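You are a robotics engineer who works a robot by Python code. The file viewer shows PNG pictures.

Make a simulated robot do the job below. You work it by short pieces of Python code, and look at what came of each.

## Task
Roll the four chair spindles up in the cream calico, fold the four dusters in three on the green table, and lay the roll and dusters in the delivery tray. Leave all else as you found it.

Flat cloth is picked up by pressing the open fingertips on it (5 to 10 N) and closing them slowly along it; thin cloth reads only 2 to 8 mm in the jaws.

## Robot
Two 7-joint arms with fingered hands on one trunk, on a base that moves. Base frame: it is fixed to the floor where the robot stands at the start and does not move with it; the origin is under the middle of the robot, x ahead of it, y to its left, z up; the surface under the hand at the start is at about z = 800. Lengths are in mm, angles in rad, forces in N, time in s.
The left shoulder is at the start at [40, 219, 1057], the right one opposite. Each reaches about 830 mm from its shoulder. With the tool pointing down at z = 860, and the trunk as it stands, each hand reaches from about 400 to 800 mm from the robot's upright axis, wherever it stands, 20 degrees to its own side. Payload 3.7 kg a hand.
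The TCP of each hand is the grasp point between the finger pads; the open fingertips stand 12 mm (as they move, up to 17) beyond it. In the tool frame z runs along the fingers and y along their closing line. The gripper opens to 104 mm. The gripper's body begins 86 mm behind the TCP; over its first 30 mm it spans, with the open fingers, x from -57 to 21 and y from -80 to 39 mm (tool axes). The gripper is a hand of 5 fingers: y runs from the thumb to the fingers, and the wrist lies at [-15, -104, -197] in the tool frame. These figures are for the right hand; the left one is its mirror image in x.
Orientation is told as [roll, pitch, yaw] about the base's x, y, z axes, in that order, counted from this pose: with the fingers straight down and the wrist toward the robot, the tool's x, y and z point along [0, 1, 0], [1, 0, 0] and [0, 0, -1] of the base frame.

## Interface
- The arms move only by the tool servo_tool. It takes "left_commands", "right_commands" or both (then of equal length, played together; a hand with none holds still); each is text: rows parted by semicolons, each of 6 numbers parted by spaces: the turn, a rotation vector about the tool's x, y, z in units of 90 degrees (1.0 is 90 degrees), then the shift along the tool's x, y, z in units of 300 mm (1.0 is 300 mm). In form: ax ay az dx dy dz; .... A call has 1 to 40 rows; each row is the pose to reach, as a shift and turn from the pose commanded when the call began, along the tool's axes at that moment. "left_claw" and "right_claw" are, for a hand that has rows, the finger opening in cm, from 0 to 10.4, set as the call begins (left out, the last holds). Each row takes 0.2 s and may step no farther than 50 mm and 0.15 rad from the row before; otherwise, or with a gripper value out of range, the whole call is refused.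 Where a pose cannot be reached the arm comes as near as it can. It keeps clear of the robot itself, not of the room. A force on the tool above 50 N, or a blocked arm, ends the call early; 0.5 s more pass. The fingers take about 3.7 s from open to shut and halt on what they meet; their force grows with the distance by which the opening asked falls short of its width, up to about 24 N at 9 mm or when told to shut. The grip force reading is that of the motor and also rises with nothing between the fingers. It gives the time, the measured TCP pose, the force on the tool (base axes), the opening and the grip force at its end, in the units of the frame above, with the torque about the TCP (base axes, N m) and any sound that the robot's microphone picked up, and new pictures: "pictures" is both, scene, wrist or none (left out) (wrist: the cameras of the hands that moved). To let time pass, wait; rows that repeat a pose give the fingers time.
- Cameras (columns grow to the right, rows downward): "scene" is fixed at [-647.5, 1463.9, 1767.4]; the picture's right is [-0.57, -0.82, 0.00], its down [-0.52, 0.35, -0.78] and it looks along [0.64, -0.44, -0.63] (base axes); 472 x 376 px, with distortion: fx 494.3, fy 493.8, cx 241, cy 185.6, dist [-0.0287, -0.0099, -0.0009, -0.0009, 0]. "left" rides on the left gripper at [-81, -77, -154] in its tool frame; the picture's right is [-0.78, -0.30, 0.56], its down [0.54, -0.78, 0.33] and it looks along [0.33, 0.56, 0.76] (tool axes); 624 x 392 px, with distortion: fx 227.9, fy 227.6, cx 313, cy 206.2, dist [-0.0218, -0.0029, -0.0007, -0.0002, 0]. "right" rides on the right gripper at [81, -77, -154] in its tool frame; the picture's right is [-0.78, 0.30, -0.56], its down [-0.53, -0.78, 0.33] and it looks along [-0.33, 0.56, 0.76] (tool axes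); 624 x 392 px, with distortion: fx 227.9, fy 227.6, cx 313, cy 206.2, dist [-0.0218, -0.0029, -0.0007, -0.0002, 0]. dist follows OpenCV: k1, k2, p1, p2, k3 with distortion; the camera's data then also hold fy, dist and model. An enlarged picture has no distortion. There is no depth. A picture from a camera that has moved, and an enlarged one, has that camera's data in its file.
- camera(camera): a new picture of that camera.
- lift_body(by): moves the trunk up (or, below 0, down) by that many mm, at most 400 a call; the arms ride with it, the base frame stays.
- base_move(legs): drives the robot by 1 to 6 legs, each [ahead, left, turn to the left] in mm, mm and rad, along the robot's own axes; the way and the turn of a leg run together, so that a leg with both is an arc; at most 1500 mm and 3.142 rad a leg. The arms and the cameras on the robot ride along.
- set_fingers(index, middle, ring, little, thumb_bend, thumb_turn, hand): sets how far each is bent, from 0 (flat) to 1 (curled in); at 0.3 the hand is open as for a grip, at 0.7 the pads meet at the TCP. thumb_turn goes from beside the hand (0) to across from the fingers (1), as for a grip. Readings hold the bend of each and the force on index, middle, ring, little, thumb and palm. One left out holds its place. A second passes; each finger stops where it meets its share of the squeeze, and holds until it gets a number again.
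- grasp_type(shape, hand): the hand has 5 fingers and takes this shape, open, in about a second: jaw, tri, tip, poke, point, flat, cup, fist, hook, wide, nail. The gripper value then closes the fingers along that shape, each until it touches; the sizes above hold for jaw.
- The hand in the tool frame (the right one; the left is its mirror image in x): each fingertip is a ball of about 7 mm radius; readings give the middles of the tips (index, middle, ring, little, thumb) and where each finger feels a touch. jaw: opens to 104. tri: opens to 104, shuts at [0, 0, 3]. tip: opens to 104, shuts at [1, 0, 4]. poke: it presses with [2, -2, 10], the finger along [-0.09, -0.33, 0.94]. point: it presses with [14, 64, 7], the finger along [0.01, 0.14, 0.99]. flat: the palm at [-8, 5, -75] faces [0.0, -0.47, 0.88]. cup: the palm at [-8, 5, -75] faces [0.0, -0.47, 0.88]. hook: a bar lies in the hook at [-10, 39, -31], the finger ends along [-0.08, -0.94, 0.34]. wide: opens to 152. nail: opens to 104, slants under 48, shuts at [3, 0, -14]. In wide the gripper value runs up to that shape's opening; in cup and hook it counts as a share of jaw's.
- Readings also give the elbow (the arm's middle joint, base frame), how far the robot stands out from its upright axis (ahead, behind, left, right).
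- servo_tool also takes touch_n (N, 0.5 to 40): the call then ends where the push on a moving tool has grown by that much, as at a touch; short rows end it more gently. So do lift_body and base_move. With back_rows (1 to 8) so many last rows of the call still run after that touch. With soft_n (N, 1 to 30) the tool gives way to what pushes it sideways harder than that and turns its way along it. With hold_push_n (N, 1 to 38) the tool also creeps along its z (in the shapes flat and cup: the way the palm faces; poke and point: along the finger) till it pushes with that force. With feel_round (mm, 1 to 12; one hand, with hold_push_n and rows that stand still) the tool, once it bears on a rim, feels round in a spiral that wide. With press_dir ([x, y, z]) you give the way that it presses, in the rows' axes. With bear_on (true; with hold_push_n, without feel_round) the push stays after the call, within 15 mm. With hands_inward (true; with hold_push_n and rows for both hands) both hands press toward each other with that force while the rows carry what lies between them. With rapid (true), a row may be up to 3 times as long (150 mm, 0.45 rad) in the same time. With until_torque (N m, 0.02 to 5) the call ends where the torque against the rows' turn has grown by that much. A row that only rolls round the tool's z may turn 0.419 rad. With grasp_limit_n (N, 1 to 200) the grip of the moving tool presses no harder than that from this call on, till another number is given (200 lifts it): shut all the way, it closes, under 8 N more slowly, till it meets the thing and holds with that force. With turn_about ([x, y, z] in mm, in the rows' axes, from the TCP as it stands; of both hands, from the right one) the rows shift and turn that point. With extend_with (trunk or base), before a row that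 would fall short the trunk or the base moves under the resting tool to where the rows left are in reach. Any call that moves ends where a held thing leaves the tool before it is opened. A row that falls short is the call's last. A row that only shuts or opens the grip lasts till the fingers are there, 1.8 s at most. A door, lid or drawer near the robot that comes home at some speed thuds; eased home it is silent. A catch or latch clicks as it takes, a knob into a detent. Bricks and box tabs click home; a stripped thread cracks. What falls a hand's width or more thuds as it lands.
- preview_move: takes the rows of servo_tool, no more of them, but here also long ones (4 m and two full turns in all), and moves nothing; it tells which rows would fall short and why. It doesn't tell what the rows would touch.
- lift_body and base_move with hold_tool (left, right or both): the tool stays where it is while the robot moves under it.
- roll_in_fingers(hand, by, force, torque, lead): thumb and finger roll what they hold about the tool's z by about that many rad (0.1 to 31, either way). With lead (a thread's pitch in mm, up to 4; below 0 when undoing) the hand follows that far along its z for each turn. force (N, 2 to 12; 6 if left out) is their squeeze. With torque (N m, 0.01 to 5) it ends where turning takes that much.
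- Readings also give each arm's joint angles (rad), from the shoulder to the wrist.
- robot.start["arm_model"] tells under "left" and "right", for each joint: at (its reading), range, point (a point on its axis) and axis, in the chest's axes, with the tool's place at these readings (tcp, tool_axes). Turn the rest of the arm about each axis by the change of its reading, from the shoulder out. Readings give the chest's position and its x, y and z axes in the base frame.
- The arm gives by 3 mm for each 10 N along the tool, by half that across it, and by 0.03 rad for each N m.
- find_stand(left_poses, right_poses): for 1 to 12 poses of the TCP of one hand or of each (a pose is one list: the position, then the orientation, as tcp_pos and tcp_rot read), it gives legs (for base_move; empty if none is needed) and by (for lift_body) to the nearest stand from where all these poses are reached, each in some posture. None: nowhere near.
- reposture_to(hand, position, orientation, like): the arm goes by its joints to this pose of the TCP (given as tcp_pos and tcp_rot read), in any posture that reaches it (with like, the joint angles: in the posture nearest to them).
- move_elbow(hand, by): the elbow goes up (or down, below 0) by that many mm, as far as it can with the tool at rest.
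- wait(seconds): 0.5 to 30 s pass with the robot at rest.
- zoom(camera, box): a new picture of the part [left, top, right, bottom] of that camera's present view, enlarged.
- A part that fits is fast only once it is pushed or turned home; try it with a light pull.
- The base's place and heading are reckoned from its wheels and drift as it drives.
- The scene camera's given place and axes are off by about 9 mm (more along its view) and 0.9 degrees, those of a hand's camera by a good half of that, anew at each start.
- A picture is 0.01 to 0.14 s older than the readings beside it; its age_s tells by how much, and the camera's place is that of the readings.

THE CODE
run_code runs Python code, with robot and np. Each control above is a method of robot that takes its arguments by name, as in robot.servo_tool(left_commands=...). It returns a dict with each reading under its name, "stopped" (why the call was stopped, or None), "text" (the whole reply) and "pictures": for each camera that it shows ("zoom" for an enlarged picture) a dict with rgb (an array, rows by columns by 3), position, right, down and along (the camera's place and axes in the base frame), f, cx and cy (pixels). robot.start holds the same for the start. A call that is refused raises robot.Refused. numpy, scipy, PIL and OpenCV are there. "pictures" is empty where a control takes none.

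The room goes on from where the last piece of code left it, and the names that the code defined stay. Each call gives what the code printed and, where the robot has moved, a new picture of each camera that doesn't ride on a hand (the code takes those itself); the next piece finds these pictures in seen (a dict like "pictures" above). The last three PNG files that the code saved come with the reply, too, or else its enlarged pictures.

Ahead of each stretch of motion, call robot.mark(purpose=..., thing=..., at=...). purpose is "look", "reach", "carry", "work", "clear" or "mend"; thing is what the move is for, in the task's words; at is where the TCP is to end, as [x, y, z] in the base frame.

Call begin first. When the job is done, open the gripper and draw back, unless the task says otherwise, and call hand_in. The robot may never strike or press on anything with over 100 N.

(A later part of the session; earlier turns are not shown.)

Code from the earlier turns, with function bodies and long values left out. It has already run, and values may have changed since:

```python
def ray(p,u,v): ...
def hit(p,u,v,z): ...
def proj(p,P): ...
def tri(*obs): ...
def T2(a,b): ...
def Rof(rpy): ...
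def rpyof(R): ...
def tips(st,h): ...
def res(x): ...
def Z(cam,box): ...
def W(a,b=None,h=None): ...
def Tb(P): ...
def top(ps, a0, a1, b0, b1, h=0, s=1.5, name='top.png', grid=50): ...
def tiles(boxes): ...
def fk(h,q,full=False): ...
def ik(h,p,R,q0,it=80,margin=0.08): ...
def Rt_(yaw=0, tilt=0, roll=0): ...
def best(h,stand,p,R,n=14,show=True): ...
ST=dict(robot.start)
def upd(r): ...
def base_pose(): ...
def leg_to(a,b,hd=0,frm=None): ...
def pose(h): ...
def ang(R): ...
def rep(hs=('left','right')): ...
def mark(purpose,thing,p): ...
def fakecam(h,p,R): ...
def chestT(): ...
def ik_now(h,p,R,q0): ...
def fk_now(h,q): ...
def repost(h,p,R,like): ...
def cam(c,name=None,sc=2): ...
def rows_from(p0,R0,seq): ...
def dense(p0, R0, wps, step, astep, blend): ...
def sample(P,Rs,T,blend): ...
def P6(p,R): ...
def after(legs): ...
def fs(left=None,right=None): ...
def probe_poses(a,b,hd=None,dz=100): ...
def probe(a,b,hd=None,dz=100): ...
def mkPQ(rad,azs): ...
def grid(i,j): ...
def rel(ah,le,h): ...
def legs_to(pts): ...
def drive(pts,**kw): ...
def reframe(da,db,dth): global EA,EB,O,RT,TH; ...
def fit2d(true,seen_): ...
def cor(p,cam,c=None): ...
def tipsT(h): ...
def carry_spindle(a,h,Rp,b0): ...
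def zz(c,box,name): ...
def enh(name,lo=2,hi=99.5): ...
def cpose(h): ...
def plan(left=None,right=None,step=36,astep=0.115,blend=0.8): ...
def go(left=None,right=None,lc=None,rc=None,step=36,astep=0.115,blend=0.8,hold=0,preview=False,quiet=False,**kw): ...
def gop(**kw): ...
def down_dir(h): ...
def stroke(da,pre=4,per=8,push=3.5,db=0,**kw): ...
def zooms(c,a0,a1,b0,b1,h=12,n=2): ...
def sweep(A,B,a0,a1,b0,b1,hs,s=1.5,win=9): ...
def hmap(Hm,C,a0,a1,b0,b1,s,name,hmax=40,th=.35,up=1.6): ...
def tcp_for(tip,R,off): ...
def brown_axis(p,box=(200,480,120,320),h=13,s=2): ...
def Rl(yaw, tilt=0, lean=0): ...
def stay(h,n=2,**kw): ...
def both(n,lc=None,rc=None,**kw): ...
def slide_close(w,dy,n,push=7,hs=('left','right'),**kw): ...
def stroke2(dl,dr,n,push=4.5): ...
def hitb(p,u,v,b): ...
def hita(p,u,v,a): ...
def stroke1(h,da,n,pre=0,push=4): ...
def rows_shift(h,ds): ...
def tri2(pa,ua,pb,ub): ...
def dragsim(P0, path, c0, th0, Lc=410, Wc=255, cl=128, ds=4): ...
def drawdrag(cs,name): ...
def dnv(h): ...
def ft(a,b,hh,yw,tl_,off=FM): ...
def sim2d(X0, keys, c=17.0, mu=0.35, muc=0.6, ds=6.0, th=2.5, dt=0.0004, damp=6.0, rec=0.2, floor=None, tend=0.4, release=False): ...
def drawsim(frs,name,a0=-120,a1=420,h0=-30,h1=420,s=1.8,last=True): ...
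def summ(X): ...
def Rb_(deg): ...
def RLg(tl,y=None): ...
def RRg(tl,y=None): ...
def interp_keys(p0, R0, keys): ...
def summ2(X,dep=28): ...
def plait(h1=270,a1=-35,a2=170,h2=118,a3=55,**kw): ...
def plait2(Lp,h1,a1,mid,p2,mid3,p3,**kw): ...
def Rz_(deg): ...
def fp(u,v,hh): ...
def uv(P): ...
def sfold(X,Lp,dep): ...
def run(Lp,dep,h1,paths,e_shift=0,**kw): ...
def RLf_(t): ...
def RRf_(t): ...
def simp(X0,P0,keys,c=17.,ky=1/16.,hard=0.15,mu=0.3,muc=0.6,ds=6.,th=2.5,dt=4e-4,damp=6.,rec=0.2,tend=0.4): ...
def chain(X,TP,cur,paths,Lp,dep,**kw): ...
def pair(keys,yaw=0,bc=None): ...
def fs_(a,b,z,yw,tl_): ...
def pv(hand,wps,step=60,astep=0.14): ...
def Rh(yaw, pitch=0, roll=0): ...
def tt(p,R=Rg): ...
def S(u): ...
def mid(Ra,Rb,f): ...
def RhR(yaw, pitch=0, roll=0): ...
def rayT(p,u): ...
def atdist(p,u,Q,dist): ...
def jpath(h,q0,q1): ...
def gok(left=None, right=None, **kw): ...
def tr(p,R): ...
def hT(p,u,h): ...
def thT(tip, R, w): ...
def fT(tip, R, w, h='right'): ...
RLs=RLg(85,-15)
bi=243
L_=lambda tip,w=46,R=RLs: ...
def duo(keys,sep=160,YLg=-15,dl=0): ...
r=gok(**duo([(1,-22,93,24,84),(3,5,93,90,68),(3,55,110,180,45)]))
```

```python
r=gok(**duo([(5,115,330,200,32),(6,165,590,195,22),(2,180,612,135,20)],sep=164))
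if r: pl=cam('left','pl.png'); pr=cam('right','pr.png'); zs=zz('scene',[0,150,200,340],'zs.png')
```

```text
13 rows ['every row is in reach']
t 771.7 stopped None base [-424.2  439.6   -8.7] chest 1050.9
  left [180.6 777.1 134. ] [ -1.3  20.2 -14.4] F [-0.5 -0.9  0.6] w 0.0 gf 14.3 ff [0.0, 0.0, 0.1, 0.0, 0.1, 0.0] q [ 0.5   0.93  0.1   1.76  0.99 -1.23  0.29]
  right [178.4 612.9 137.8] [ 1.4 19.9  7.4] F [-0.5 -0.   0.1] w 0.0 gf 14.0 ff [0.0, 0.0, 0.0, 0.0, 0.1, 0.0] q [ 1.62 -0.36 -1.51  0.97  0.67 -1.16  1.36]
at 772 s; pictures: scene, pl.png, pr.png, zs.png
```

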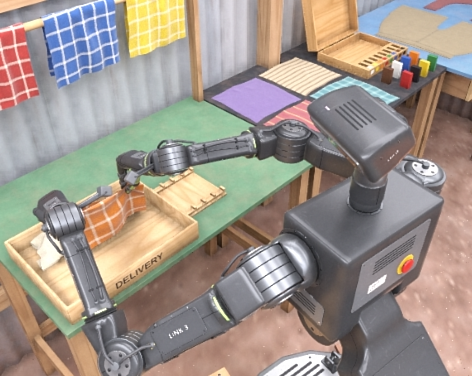

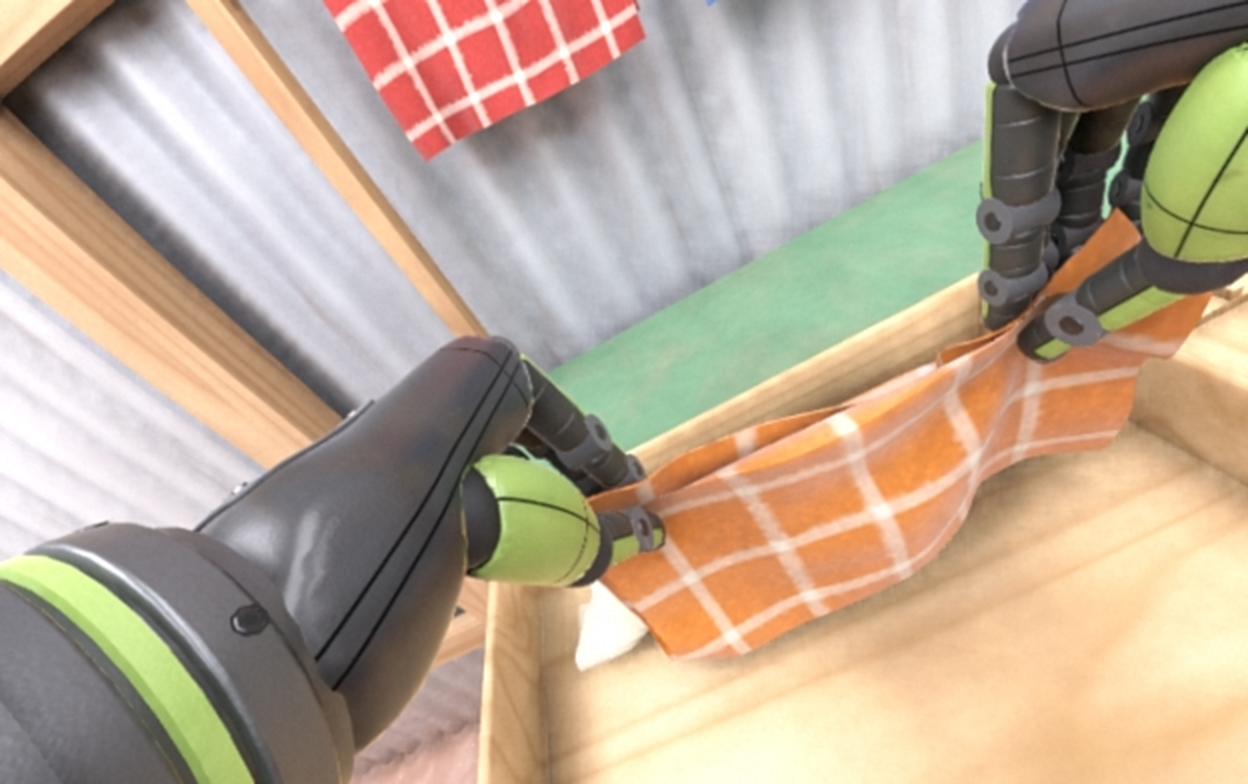

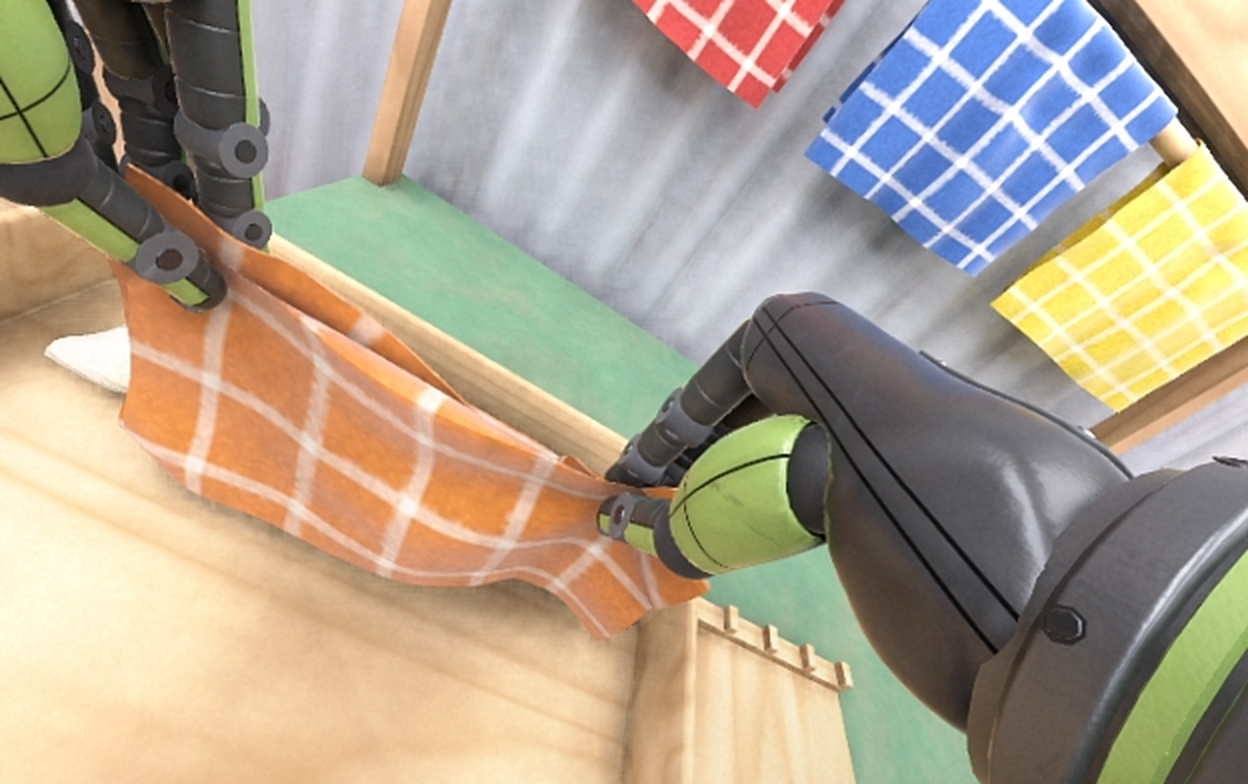

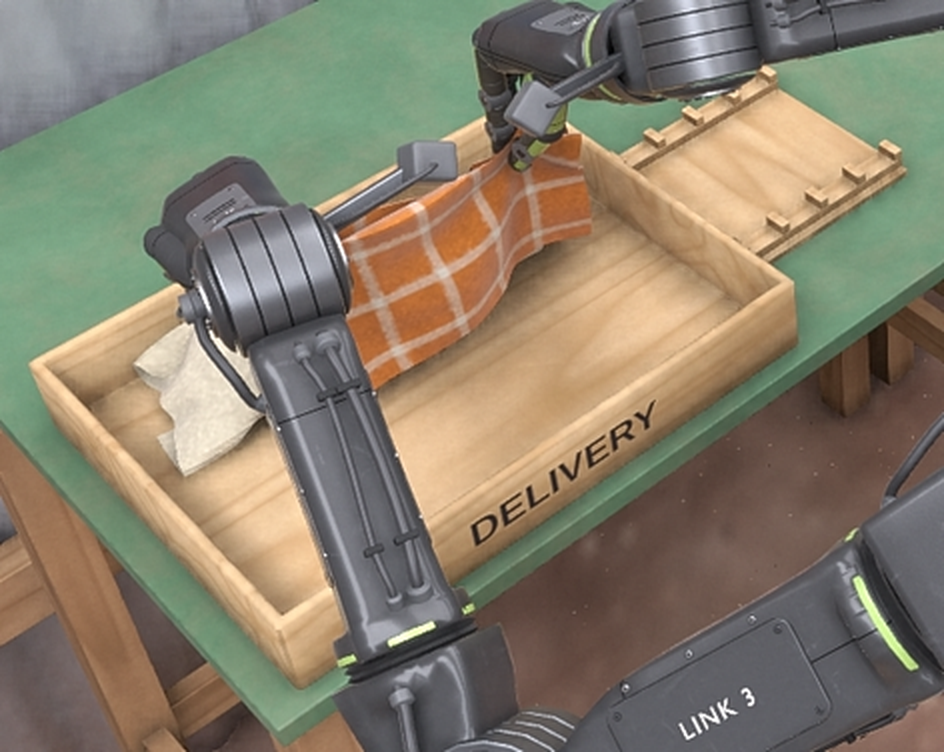

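```python
for k,(a,b) in {'s5':((742,652),(193,492)),'s3':((905,580),(385,578)),'s1':((1018,460),(555,592)),'R':((1103,450),(602,638)),'L':((672,658),(120,420))}.items(): print(k,tri2(pl,a,pr,b))
RailR4=zz('right',[380,0,624,215],'RailR4.png'); RailR5=zz('right',[300,0,440,80],'RailR5.png'); RailL4=zz('left',[150,0,370,100],'RailL4.png')
```

```text
s5 (array([163., 772.,  17.]), 2.4)
s3 (array([168., 680.,   8.]), 0.9)
s1 (array([198., 592.,  14.]), 0.4)
R (array([189., 551.,   4.]), 1.4)
L (array([162., 802.,  45.]), 0.1)
at 772 s; pictures: RailR4.png, RailR5.png, RailL4.png
```

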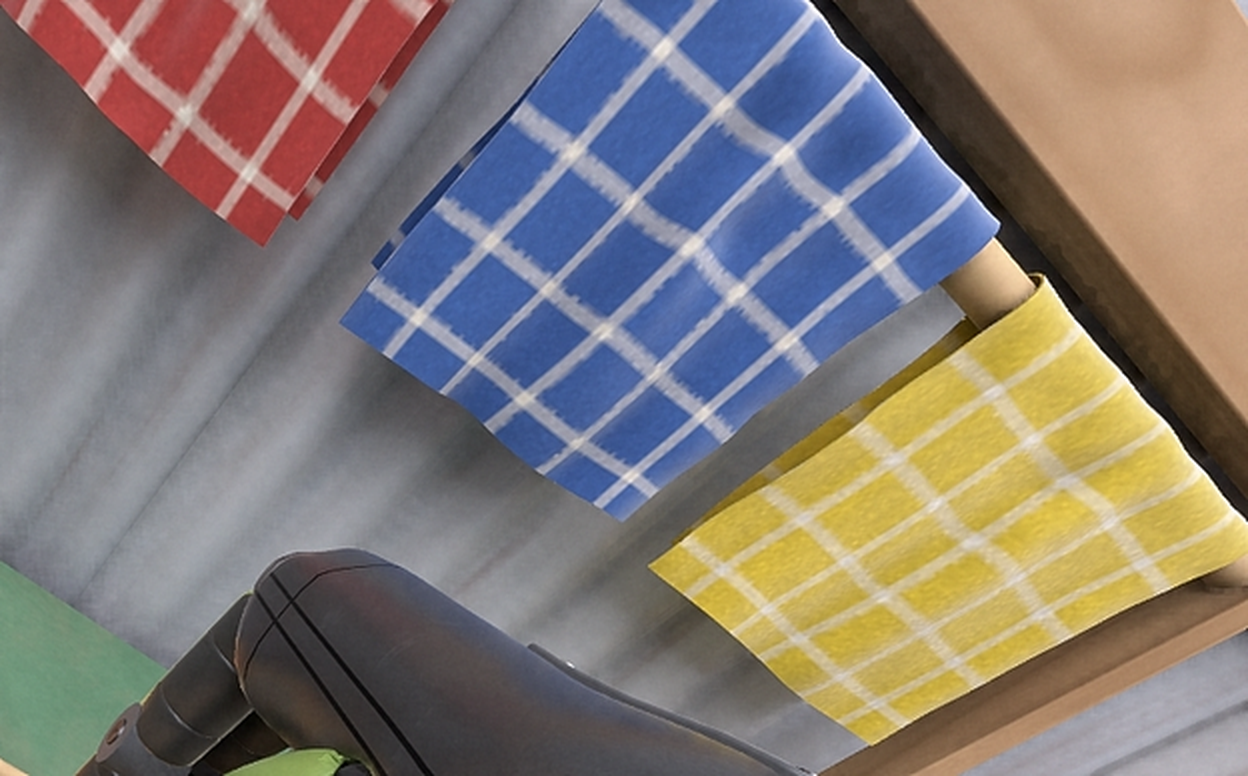

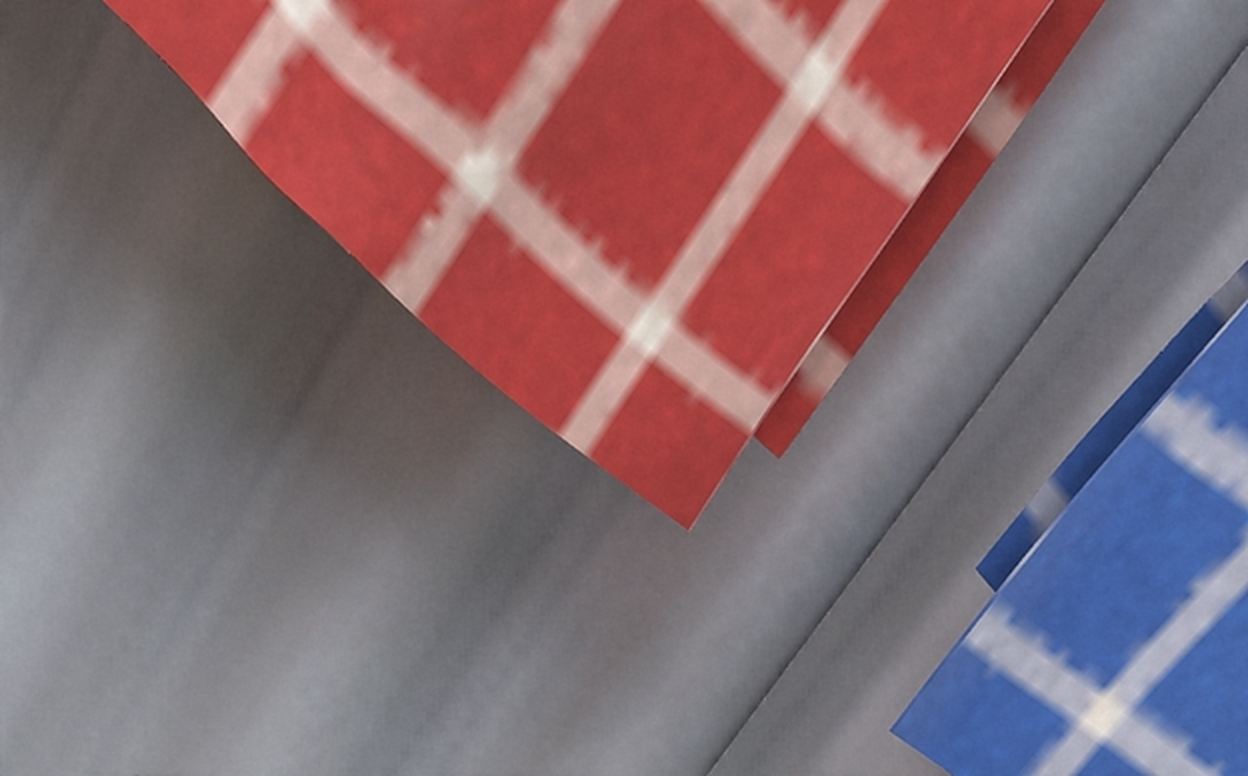

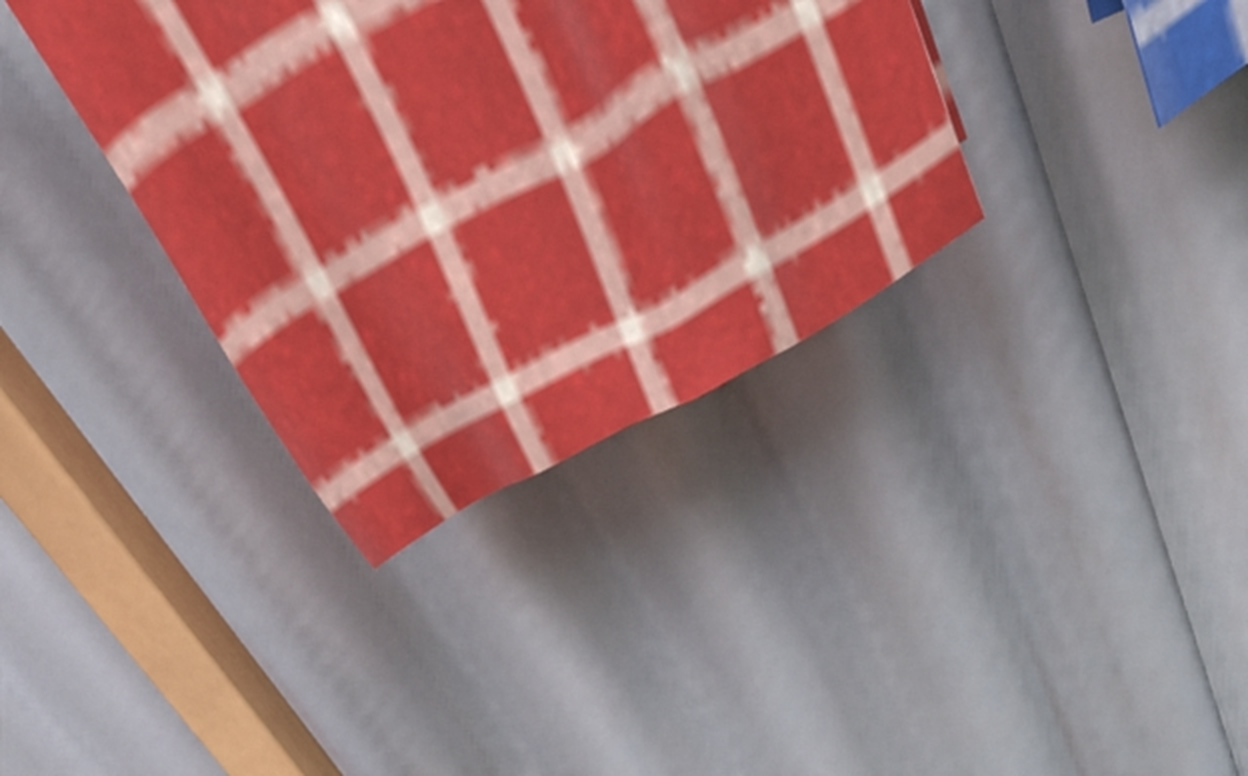

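```python
bR=614; bL=778
r=gok(left=[(1,(198,bL,134),RLg(20,-15)),(1,(196,bL,120),RLg(20,-15)),(3,(145,bL,103),RLg(18,-15)),(3,(100,bL,68),RLg(10,-15)),(2,(78,bL,42),RLg(3,-15))],
      right=[(1,(186,bR,138),RRg(20)),(1,(184,bR,124),RRg(20)),(3,(140,bR,106),RRg(18)),(3,(99,bR,70),RRg(10)),(2,(79,bR,44),RRg(3))])
if r: pl=cam('left','pl.png'); pr=cam('right','pr.png'); zs=zz('scene',[0,150,200,340],'zs.png')
```

```text
10 rows ['every row is in reach']
t 775.2 stopped None base [-424.2  439.6   -8.7] chest 1054.8
  left [ 77.9 779.5  41.8] [ -1.2   3.2 -15. ] F [-0.7 -1.7 -0.2] w 0.0 gf 14.1 ff [0.0, 0.0, 0.0, 0.0, 0.0, 0.0] q [ 0.07  0.96  0.33  1.96  1.08 -1.37  0.37]
  right [ 76.4 614.1  43.1] [1.1 3.2 7.6] F [ 0.4  1.5 -0.6] w 0.0 gf 14.2 ff [0.1, 0.0, 0.0, 0.0, 0.0, 0.1] q [ 1.45 -0.3  -1.52  1.24  0.76 -1.36  1.47]
at 775 s; pictures: scene, pl.png, pr.png, zs.png
```

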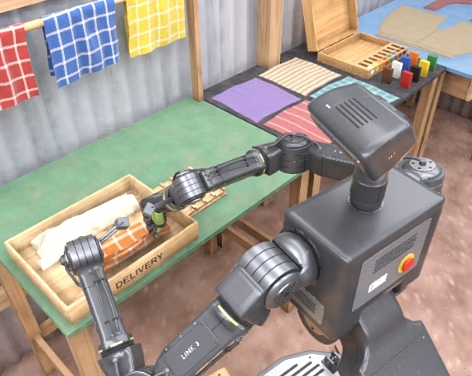

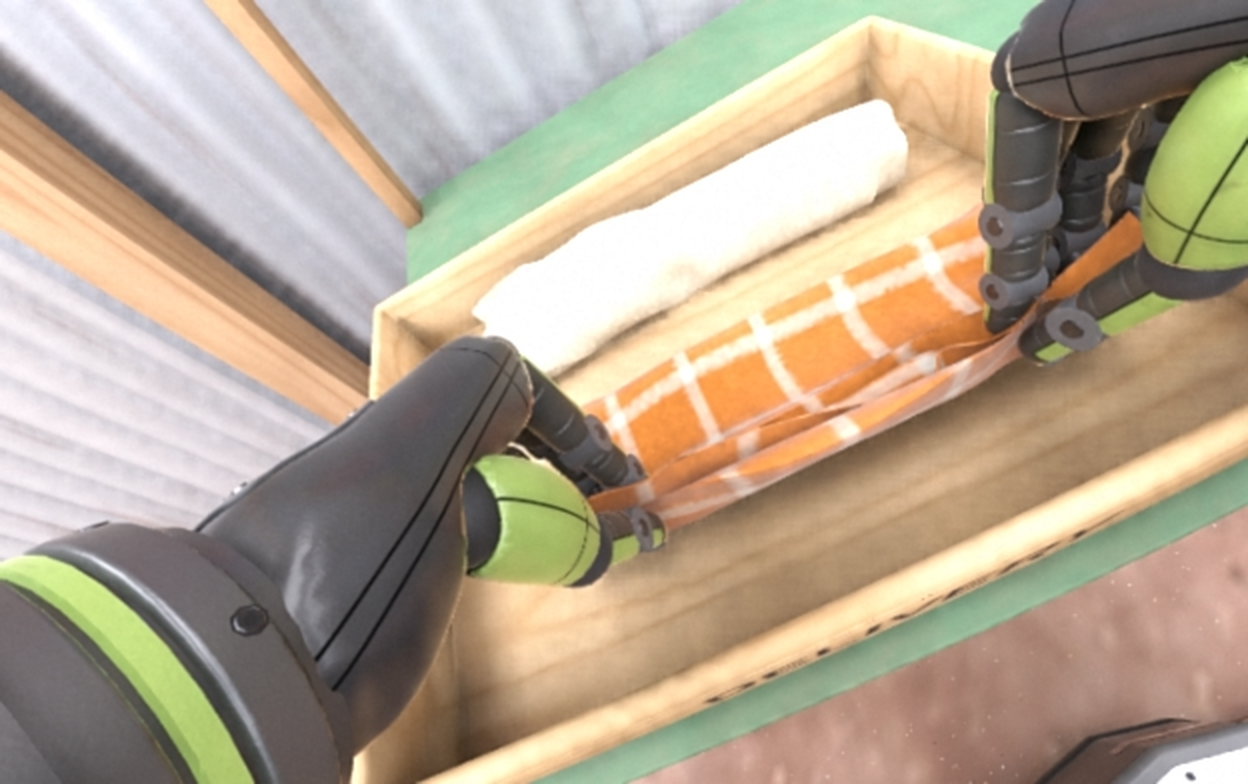

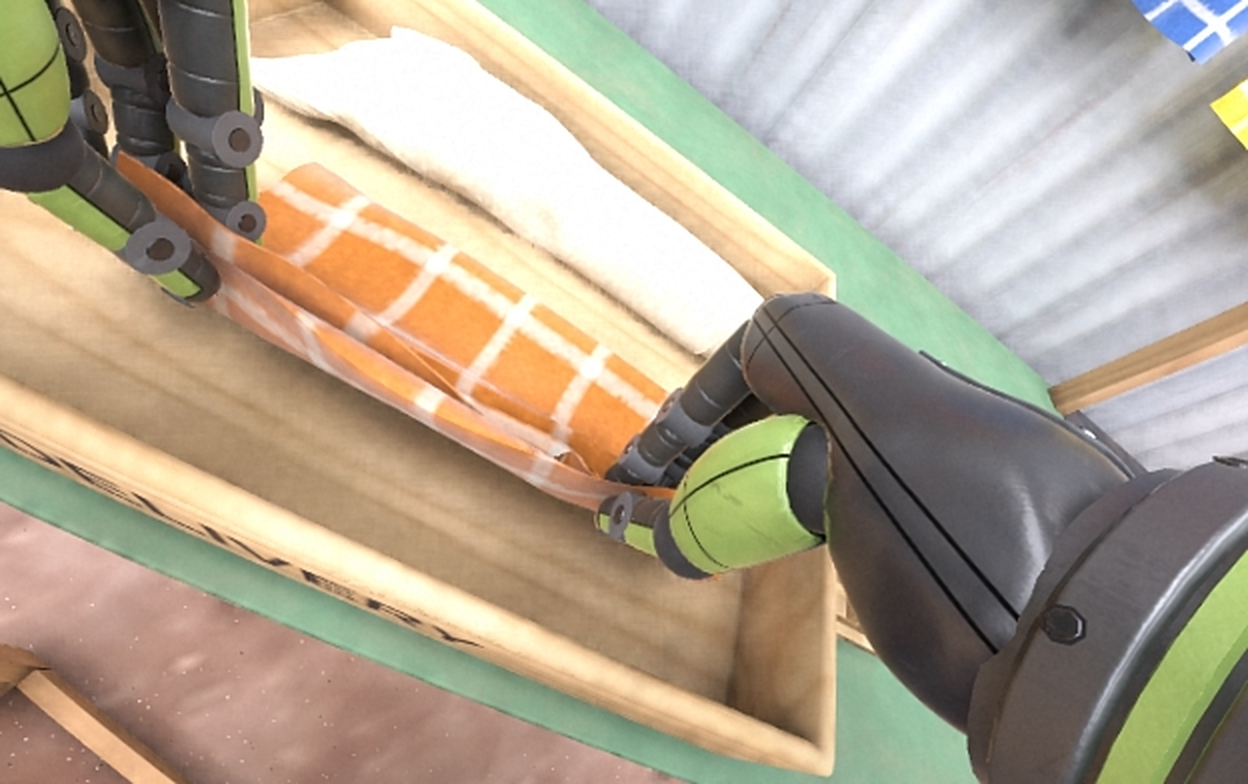

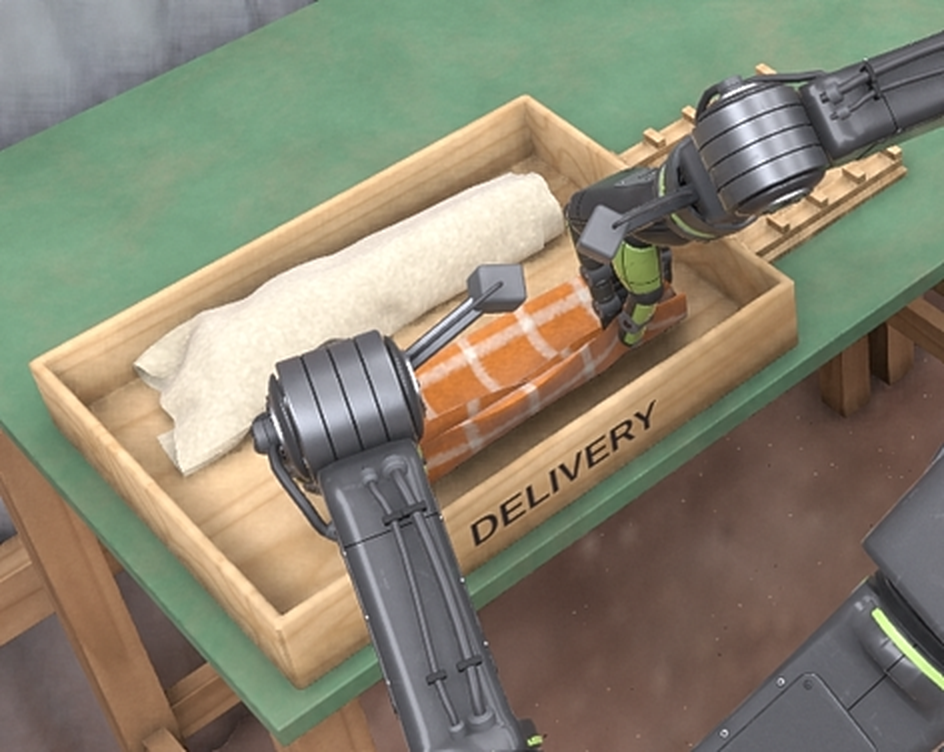

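```python
zl=zz('left',[300,100,540,280],'zl.png'); zr=zz('right',[90,70,350,270],'zr.png')
print([hT(pr,u,h) for u,h in [((315,163),18),((530,295),18),((668,393),18)]], [hT(pl,u,18) for u in [(610,397),(835,277),(975,210)]])
```

```text
[array([160., 805.,  18.]), array([162., 691.,  18.]), array([154., 601.,  18.])] [array([156., 775.,  18.]), array([156., 641.,  18.]), array([152., 567.,  18.])]
at 775 s; pictures: zl.png, zr.png
```

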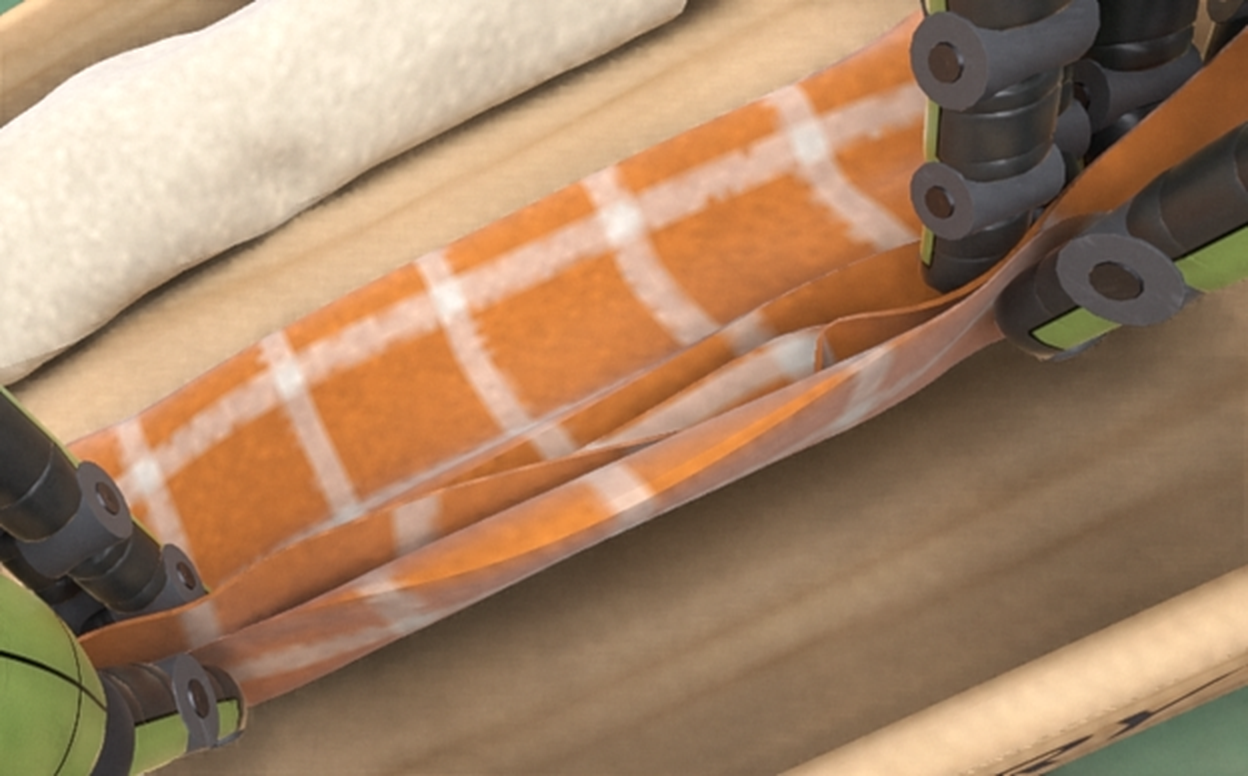

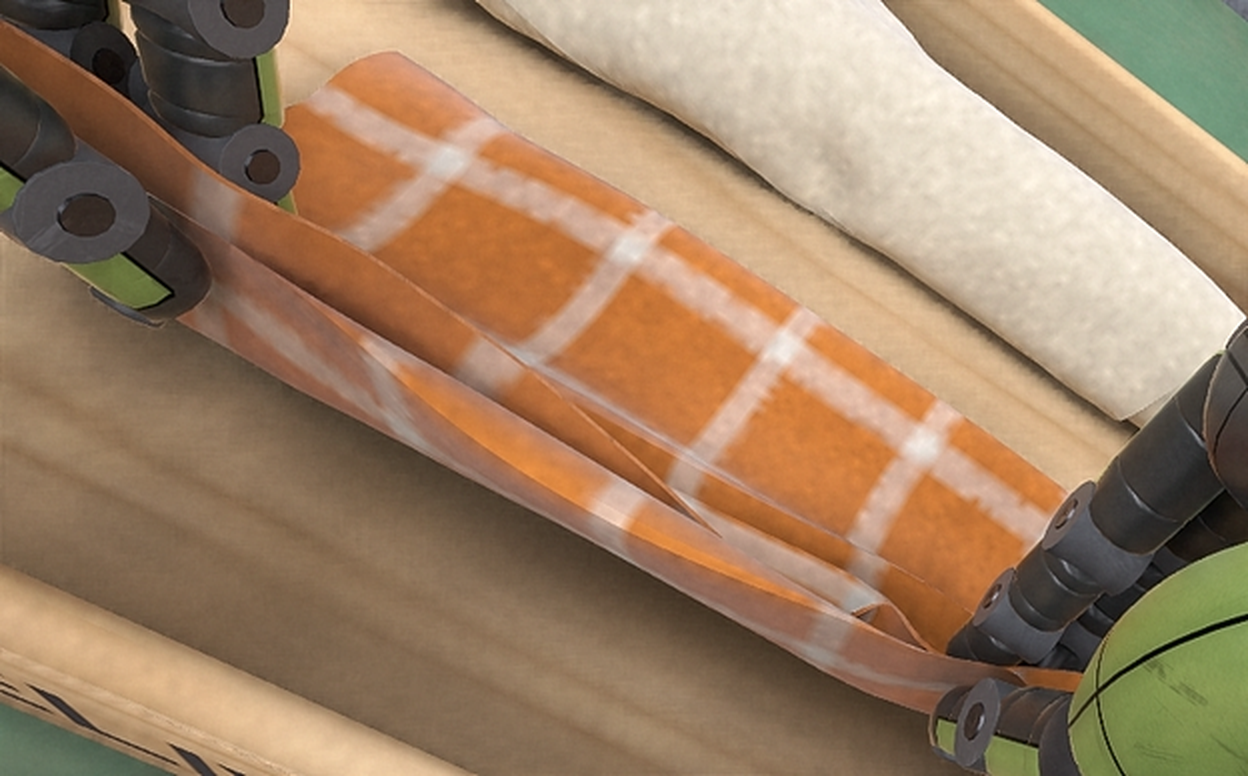

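```python
mark('clear','orange duster',(60,695,120))
r=gok(left=[(2,(76,bL,38),RLg(7,-15)),(1,(77,bL,39),RLg(7,-15)),(2,(72,bL,75),RLg(7,-15)),(2,(60,bL,120),RLg(10,-15))],
      right=[(2,(77,bR,39),RRg(7)),(1,(78,bR,40),RRg(7)),(2,(73,bR,77),RRg(7)),(2,(60,bR,122),RRg(10))],lc=20,rc=20)
if r: pl=cam('left','pl.png'); pr=cam('right','pr.png'); zs=zz('scene',[0,150,200,340],'zs.png')
```

```text
7 rows ['every row is in reach']
t 777.3 stopped None base [-424.2  439.6   -8.7] chest 1052.1
  left [ 60.5 779.7 119.9] [ -1.2   9.7 -14.9] F [-0.5 -0.1  0.2] w 21.7 gf 0.0 ff [0.0, 0.0, 0.0, 0.1, 0.0, 0.0] q [ 0.08  1.01  0.49  2.08  1.16 -1.46  0.44]
  right [ 57.3 614.  120.7] [0.8 9.9 7.8] F [-0.1  0.   0. ] w 21.5 gf 0.1 ff [0.0, 0.0, 0.0, 0.0, 0.0, 0.0] q [ 1.65 -0.27 -1.51  1.41  0.82 -1.45  1.58]
at 777 s; pictures: scene, pl.png, pr.png, zs.png
```

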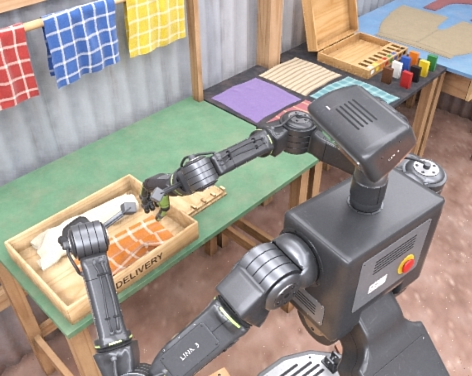

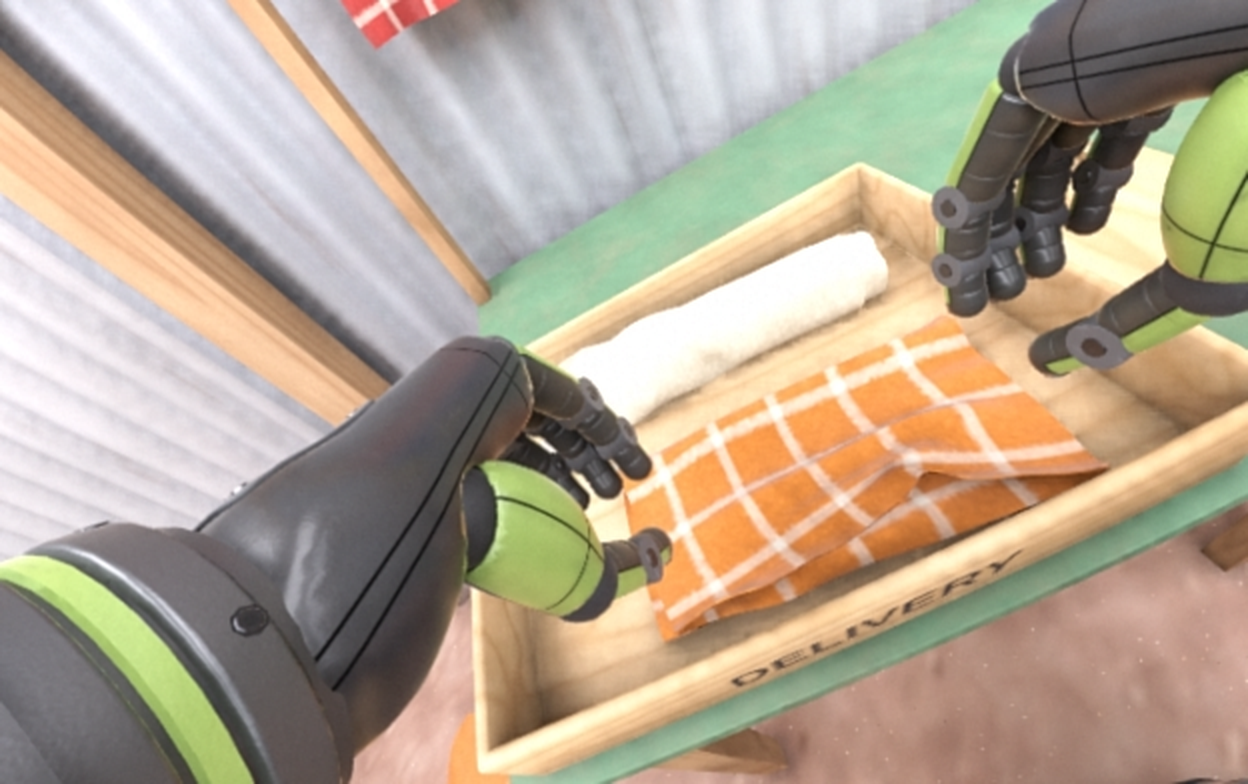

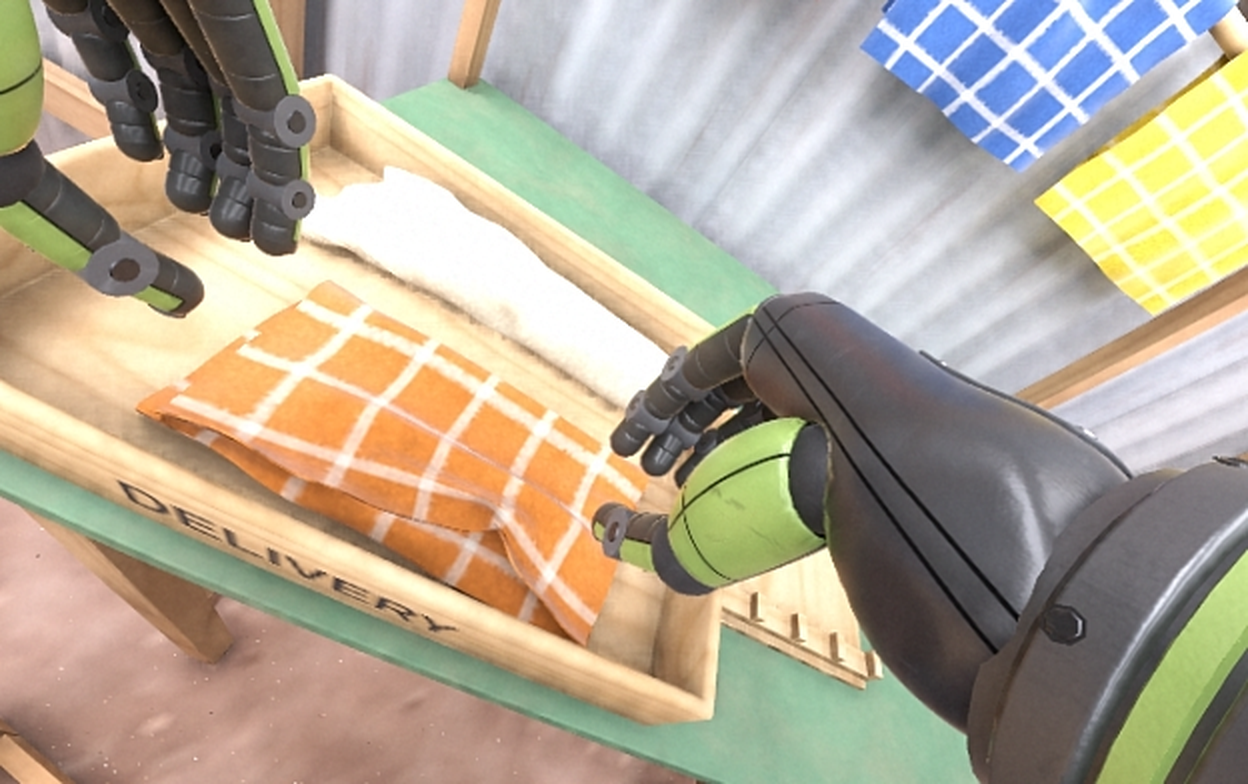

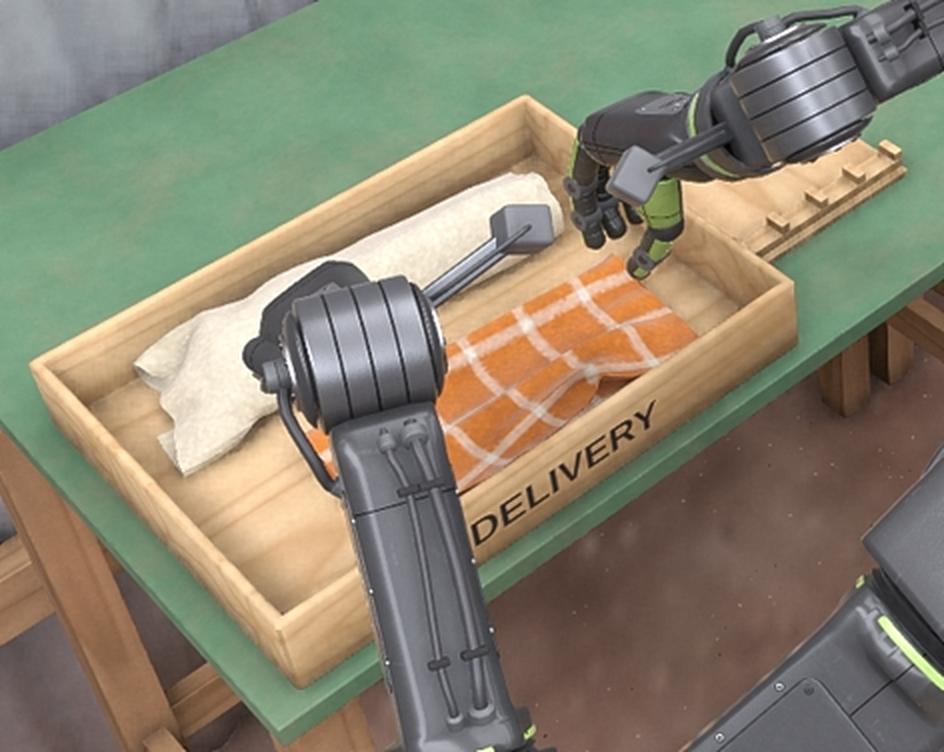

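```python
zl=zz('left',[290,140,570,340],'zl.png')
top([pl],0,320,510,930,h=16,s=2.4,name='top.png'); top([pr],0,320,510,930,h=16,s=2.4,name='top2.png')
```

```text
at 777 s; pictures: zl.png, top.png, top2.png
```

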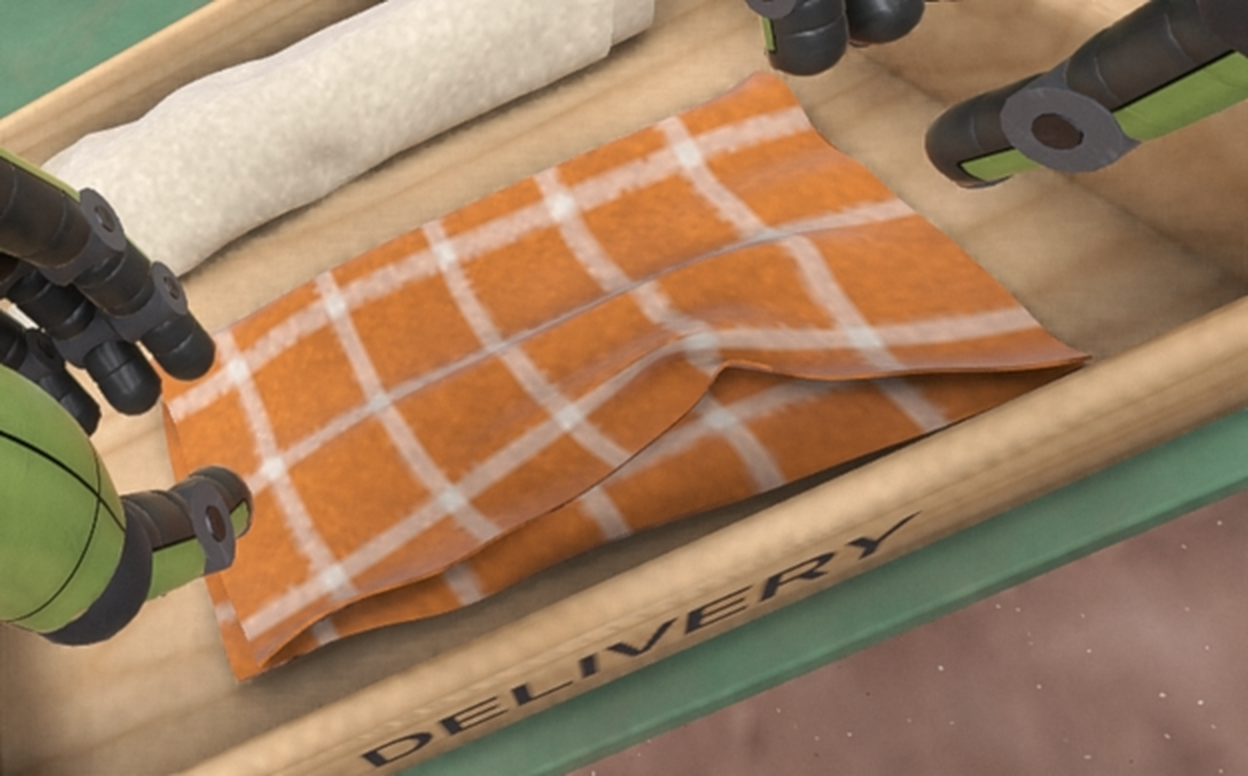

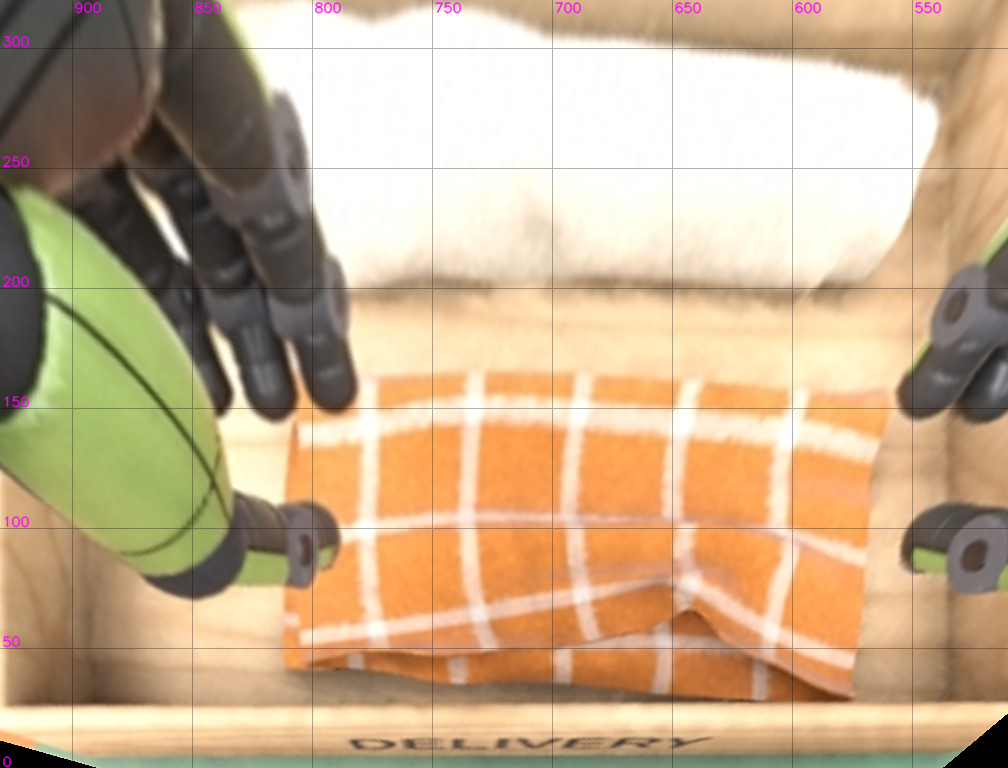

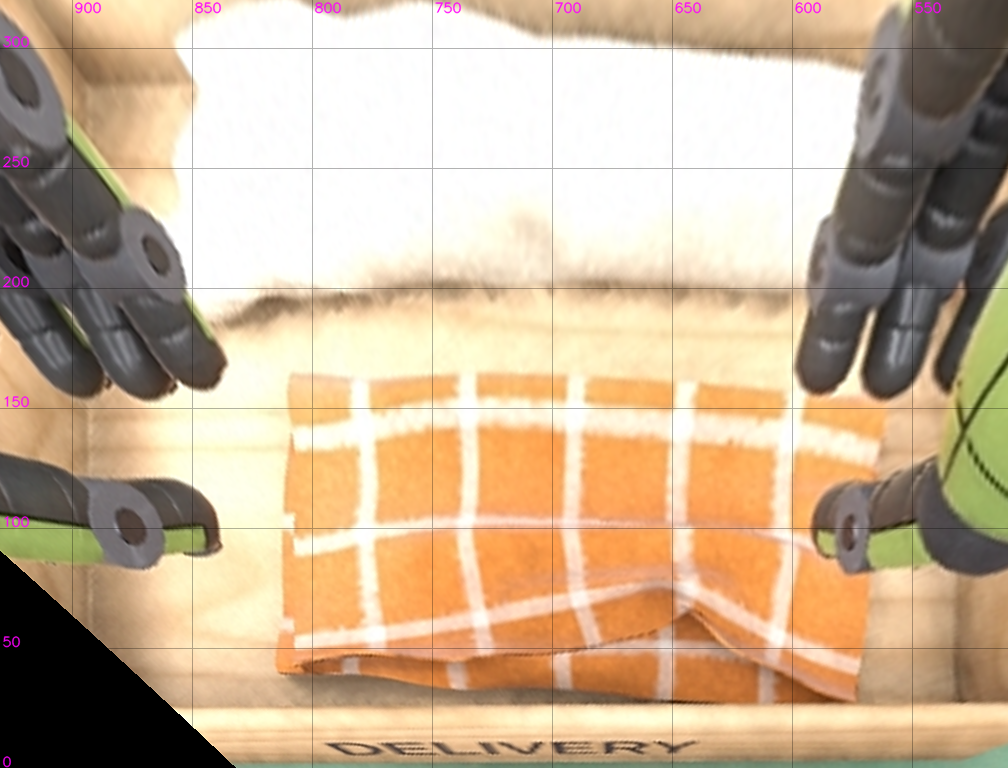

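```python
print({k:v for k,v in ST.items() if 'stand' in k or 'out' in k or 'base' in k})
print(ST['text'][-900:])
zs=zz('scene',[150,270,400,376],'zs.png')
print('red R',tri2(RailL4,(984,217),RailR5,(690,529)),'s1c1',tri2(RailL4,(872,190),RailR5,(650,332)),'rear',tri2(RailL4,(967,138),RailR5,(779,457)))
print('blue L',tri2(RailL4,(1160,127),RailR5,(891,731)),'rear',tri2(RailL4,(1092,22),RailR5,(977,569)))
```

```text
{'stands out': [510.0, 400.0, 570.0, 280.0], "left joints allow a turn about the tool's z of": [3.316, -2.443], "right joints allow a turn about the tool's z of": [0.349, -2.094], 'left hand out of reach, approached as far as the arm can': 'row 2 (row 2: joint 4 at its end (1 is at the shoulder); short by 13.0 mm and 0.035 rad)'}
ht_tcp_rot: [0.136, -0.173, 0.204]
right_force: [-0.1, 0.0, 0.0]
right_moment: [-0.02, -0.03, 0.01]
right_gripper_width: 21.5
right_gripper_force: 0.1
right_shape: jaw
right_bend: [0.62, 0.63, 0.62, 0.62, 0.62, 1.0]
right_finger forces: [0.0, 0.0, 0.0, 0.0, 0.0, 0.0]
right_fingertips: [[5.9, 16.6, 3.9], [-10.4, 16.8, 2.7], [-28.1, 17.2, 0.9], [-41.4, 19.8, -12.0], [0.1, -18.4, 2.8]]
right_joint angles: [1.648, -0.271, -1.513, 1.412, 0.824, -1.454, 1.585]
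right_elbow: [141.9, 753.0, 1077.0]
left joints allow a turn about the tool's z of: [3.316, -2.443]
right joints allow a turn about the tool's z of: [0.349, -2.094]
trunk travel left (down, up): [-290.0, 182.0]
robot x, y, heading: [-198.6, 856.1, 0.037]
stands out: [510.0, 400.0, 570.0, 280.0]
chest position: [-202.5, 860.2, 1052.1]
chest axes: [[0.9993, 0.0364, 0.001], [-0.0364, 0.9993, -0.0045], [-0.0011, 0.0045, 1.0]]
stops so far: 4
red R (array([541., 620., 267.]), 1.3) s1c1 (array([548., 647., 288.]), 0.5) rear (array([566., 611., 287.]), 1.0)
blue L (array([539., 562., 262.]), 1.4) rear (array([570., 562., 294.]), 1.1)
at 777 s; pictures: zs.png
```

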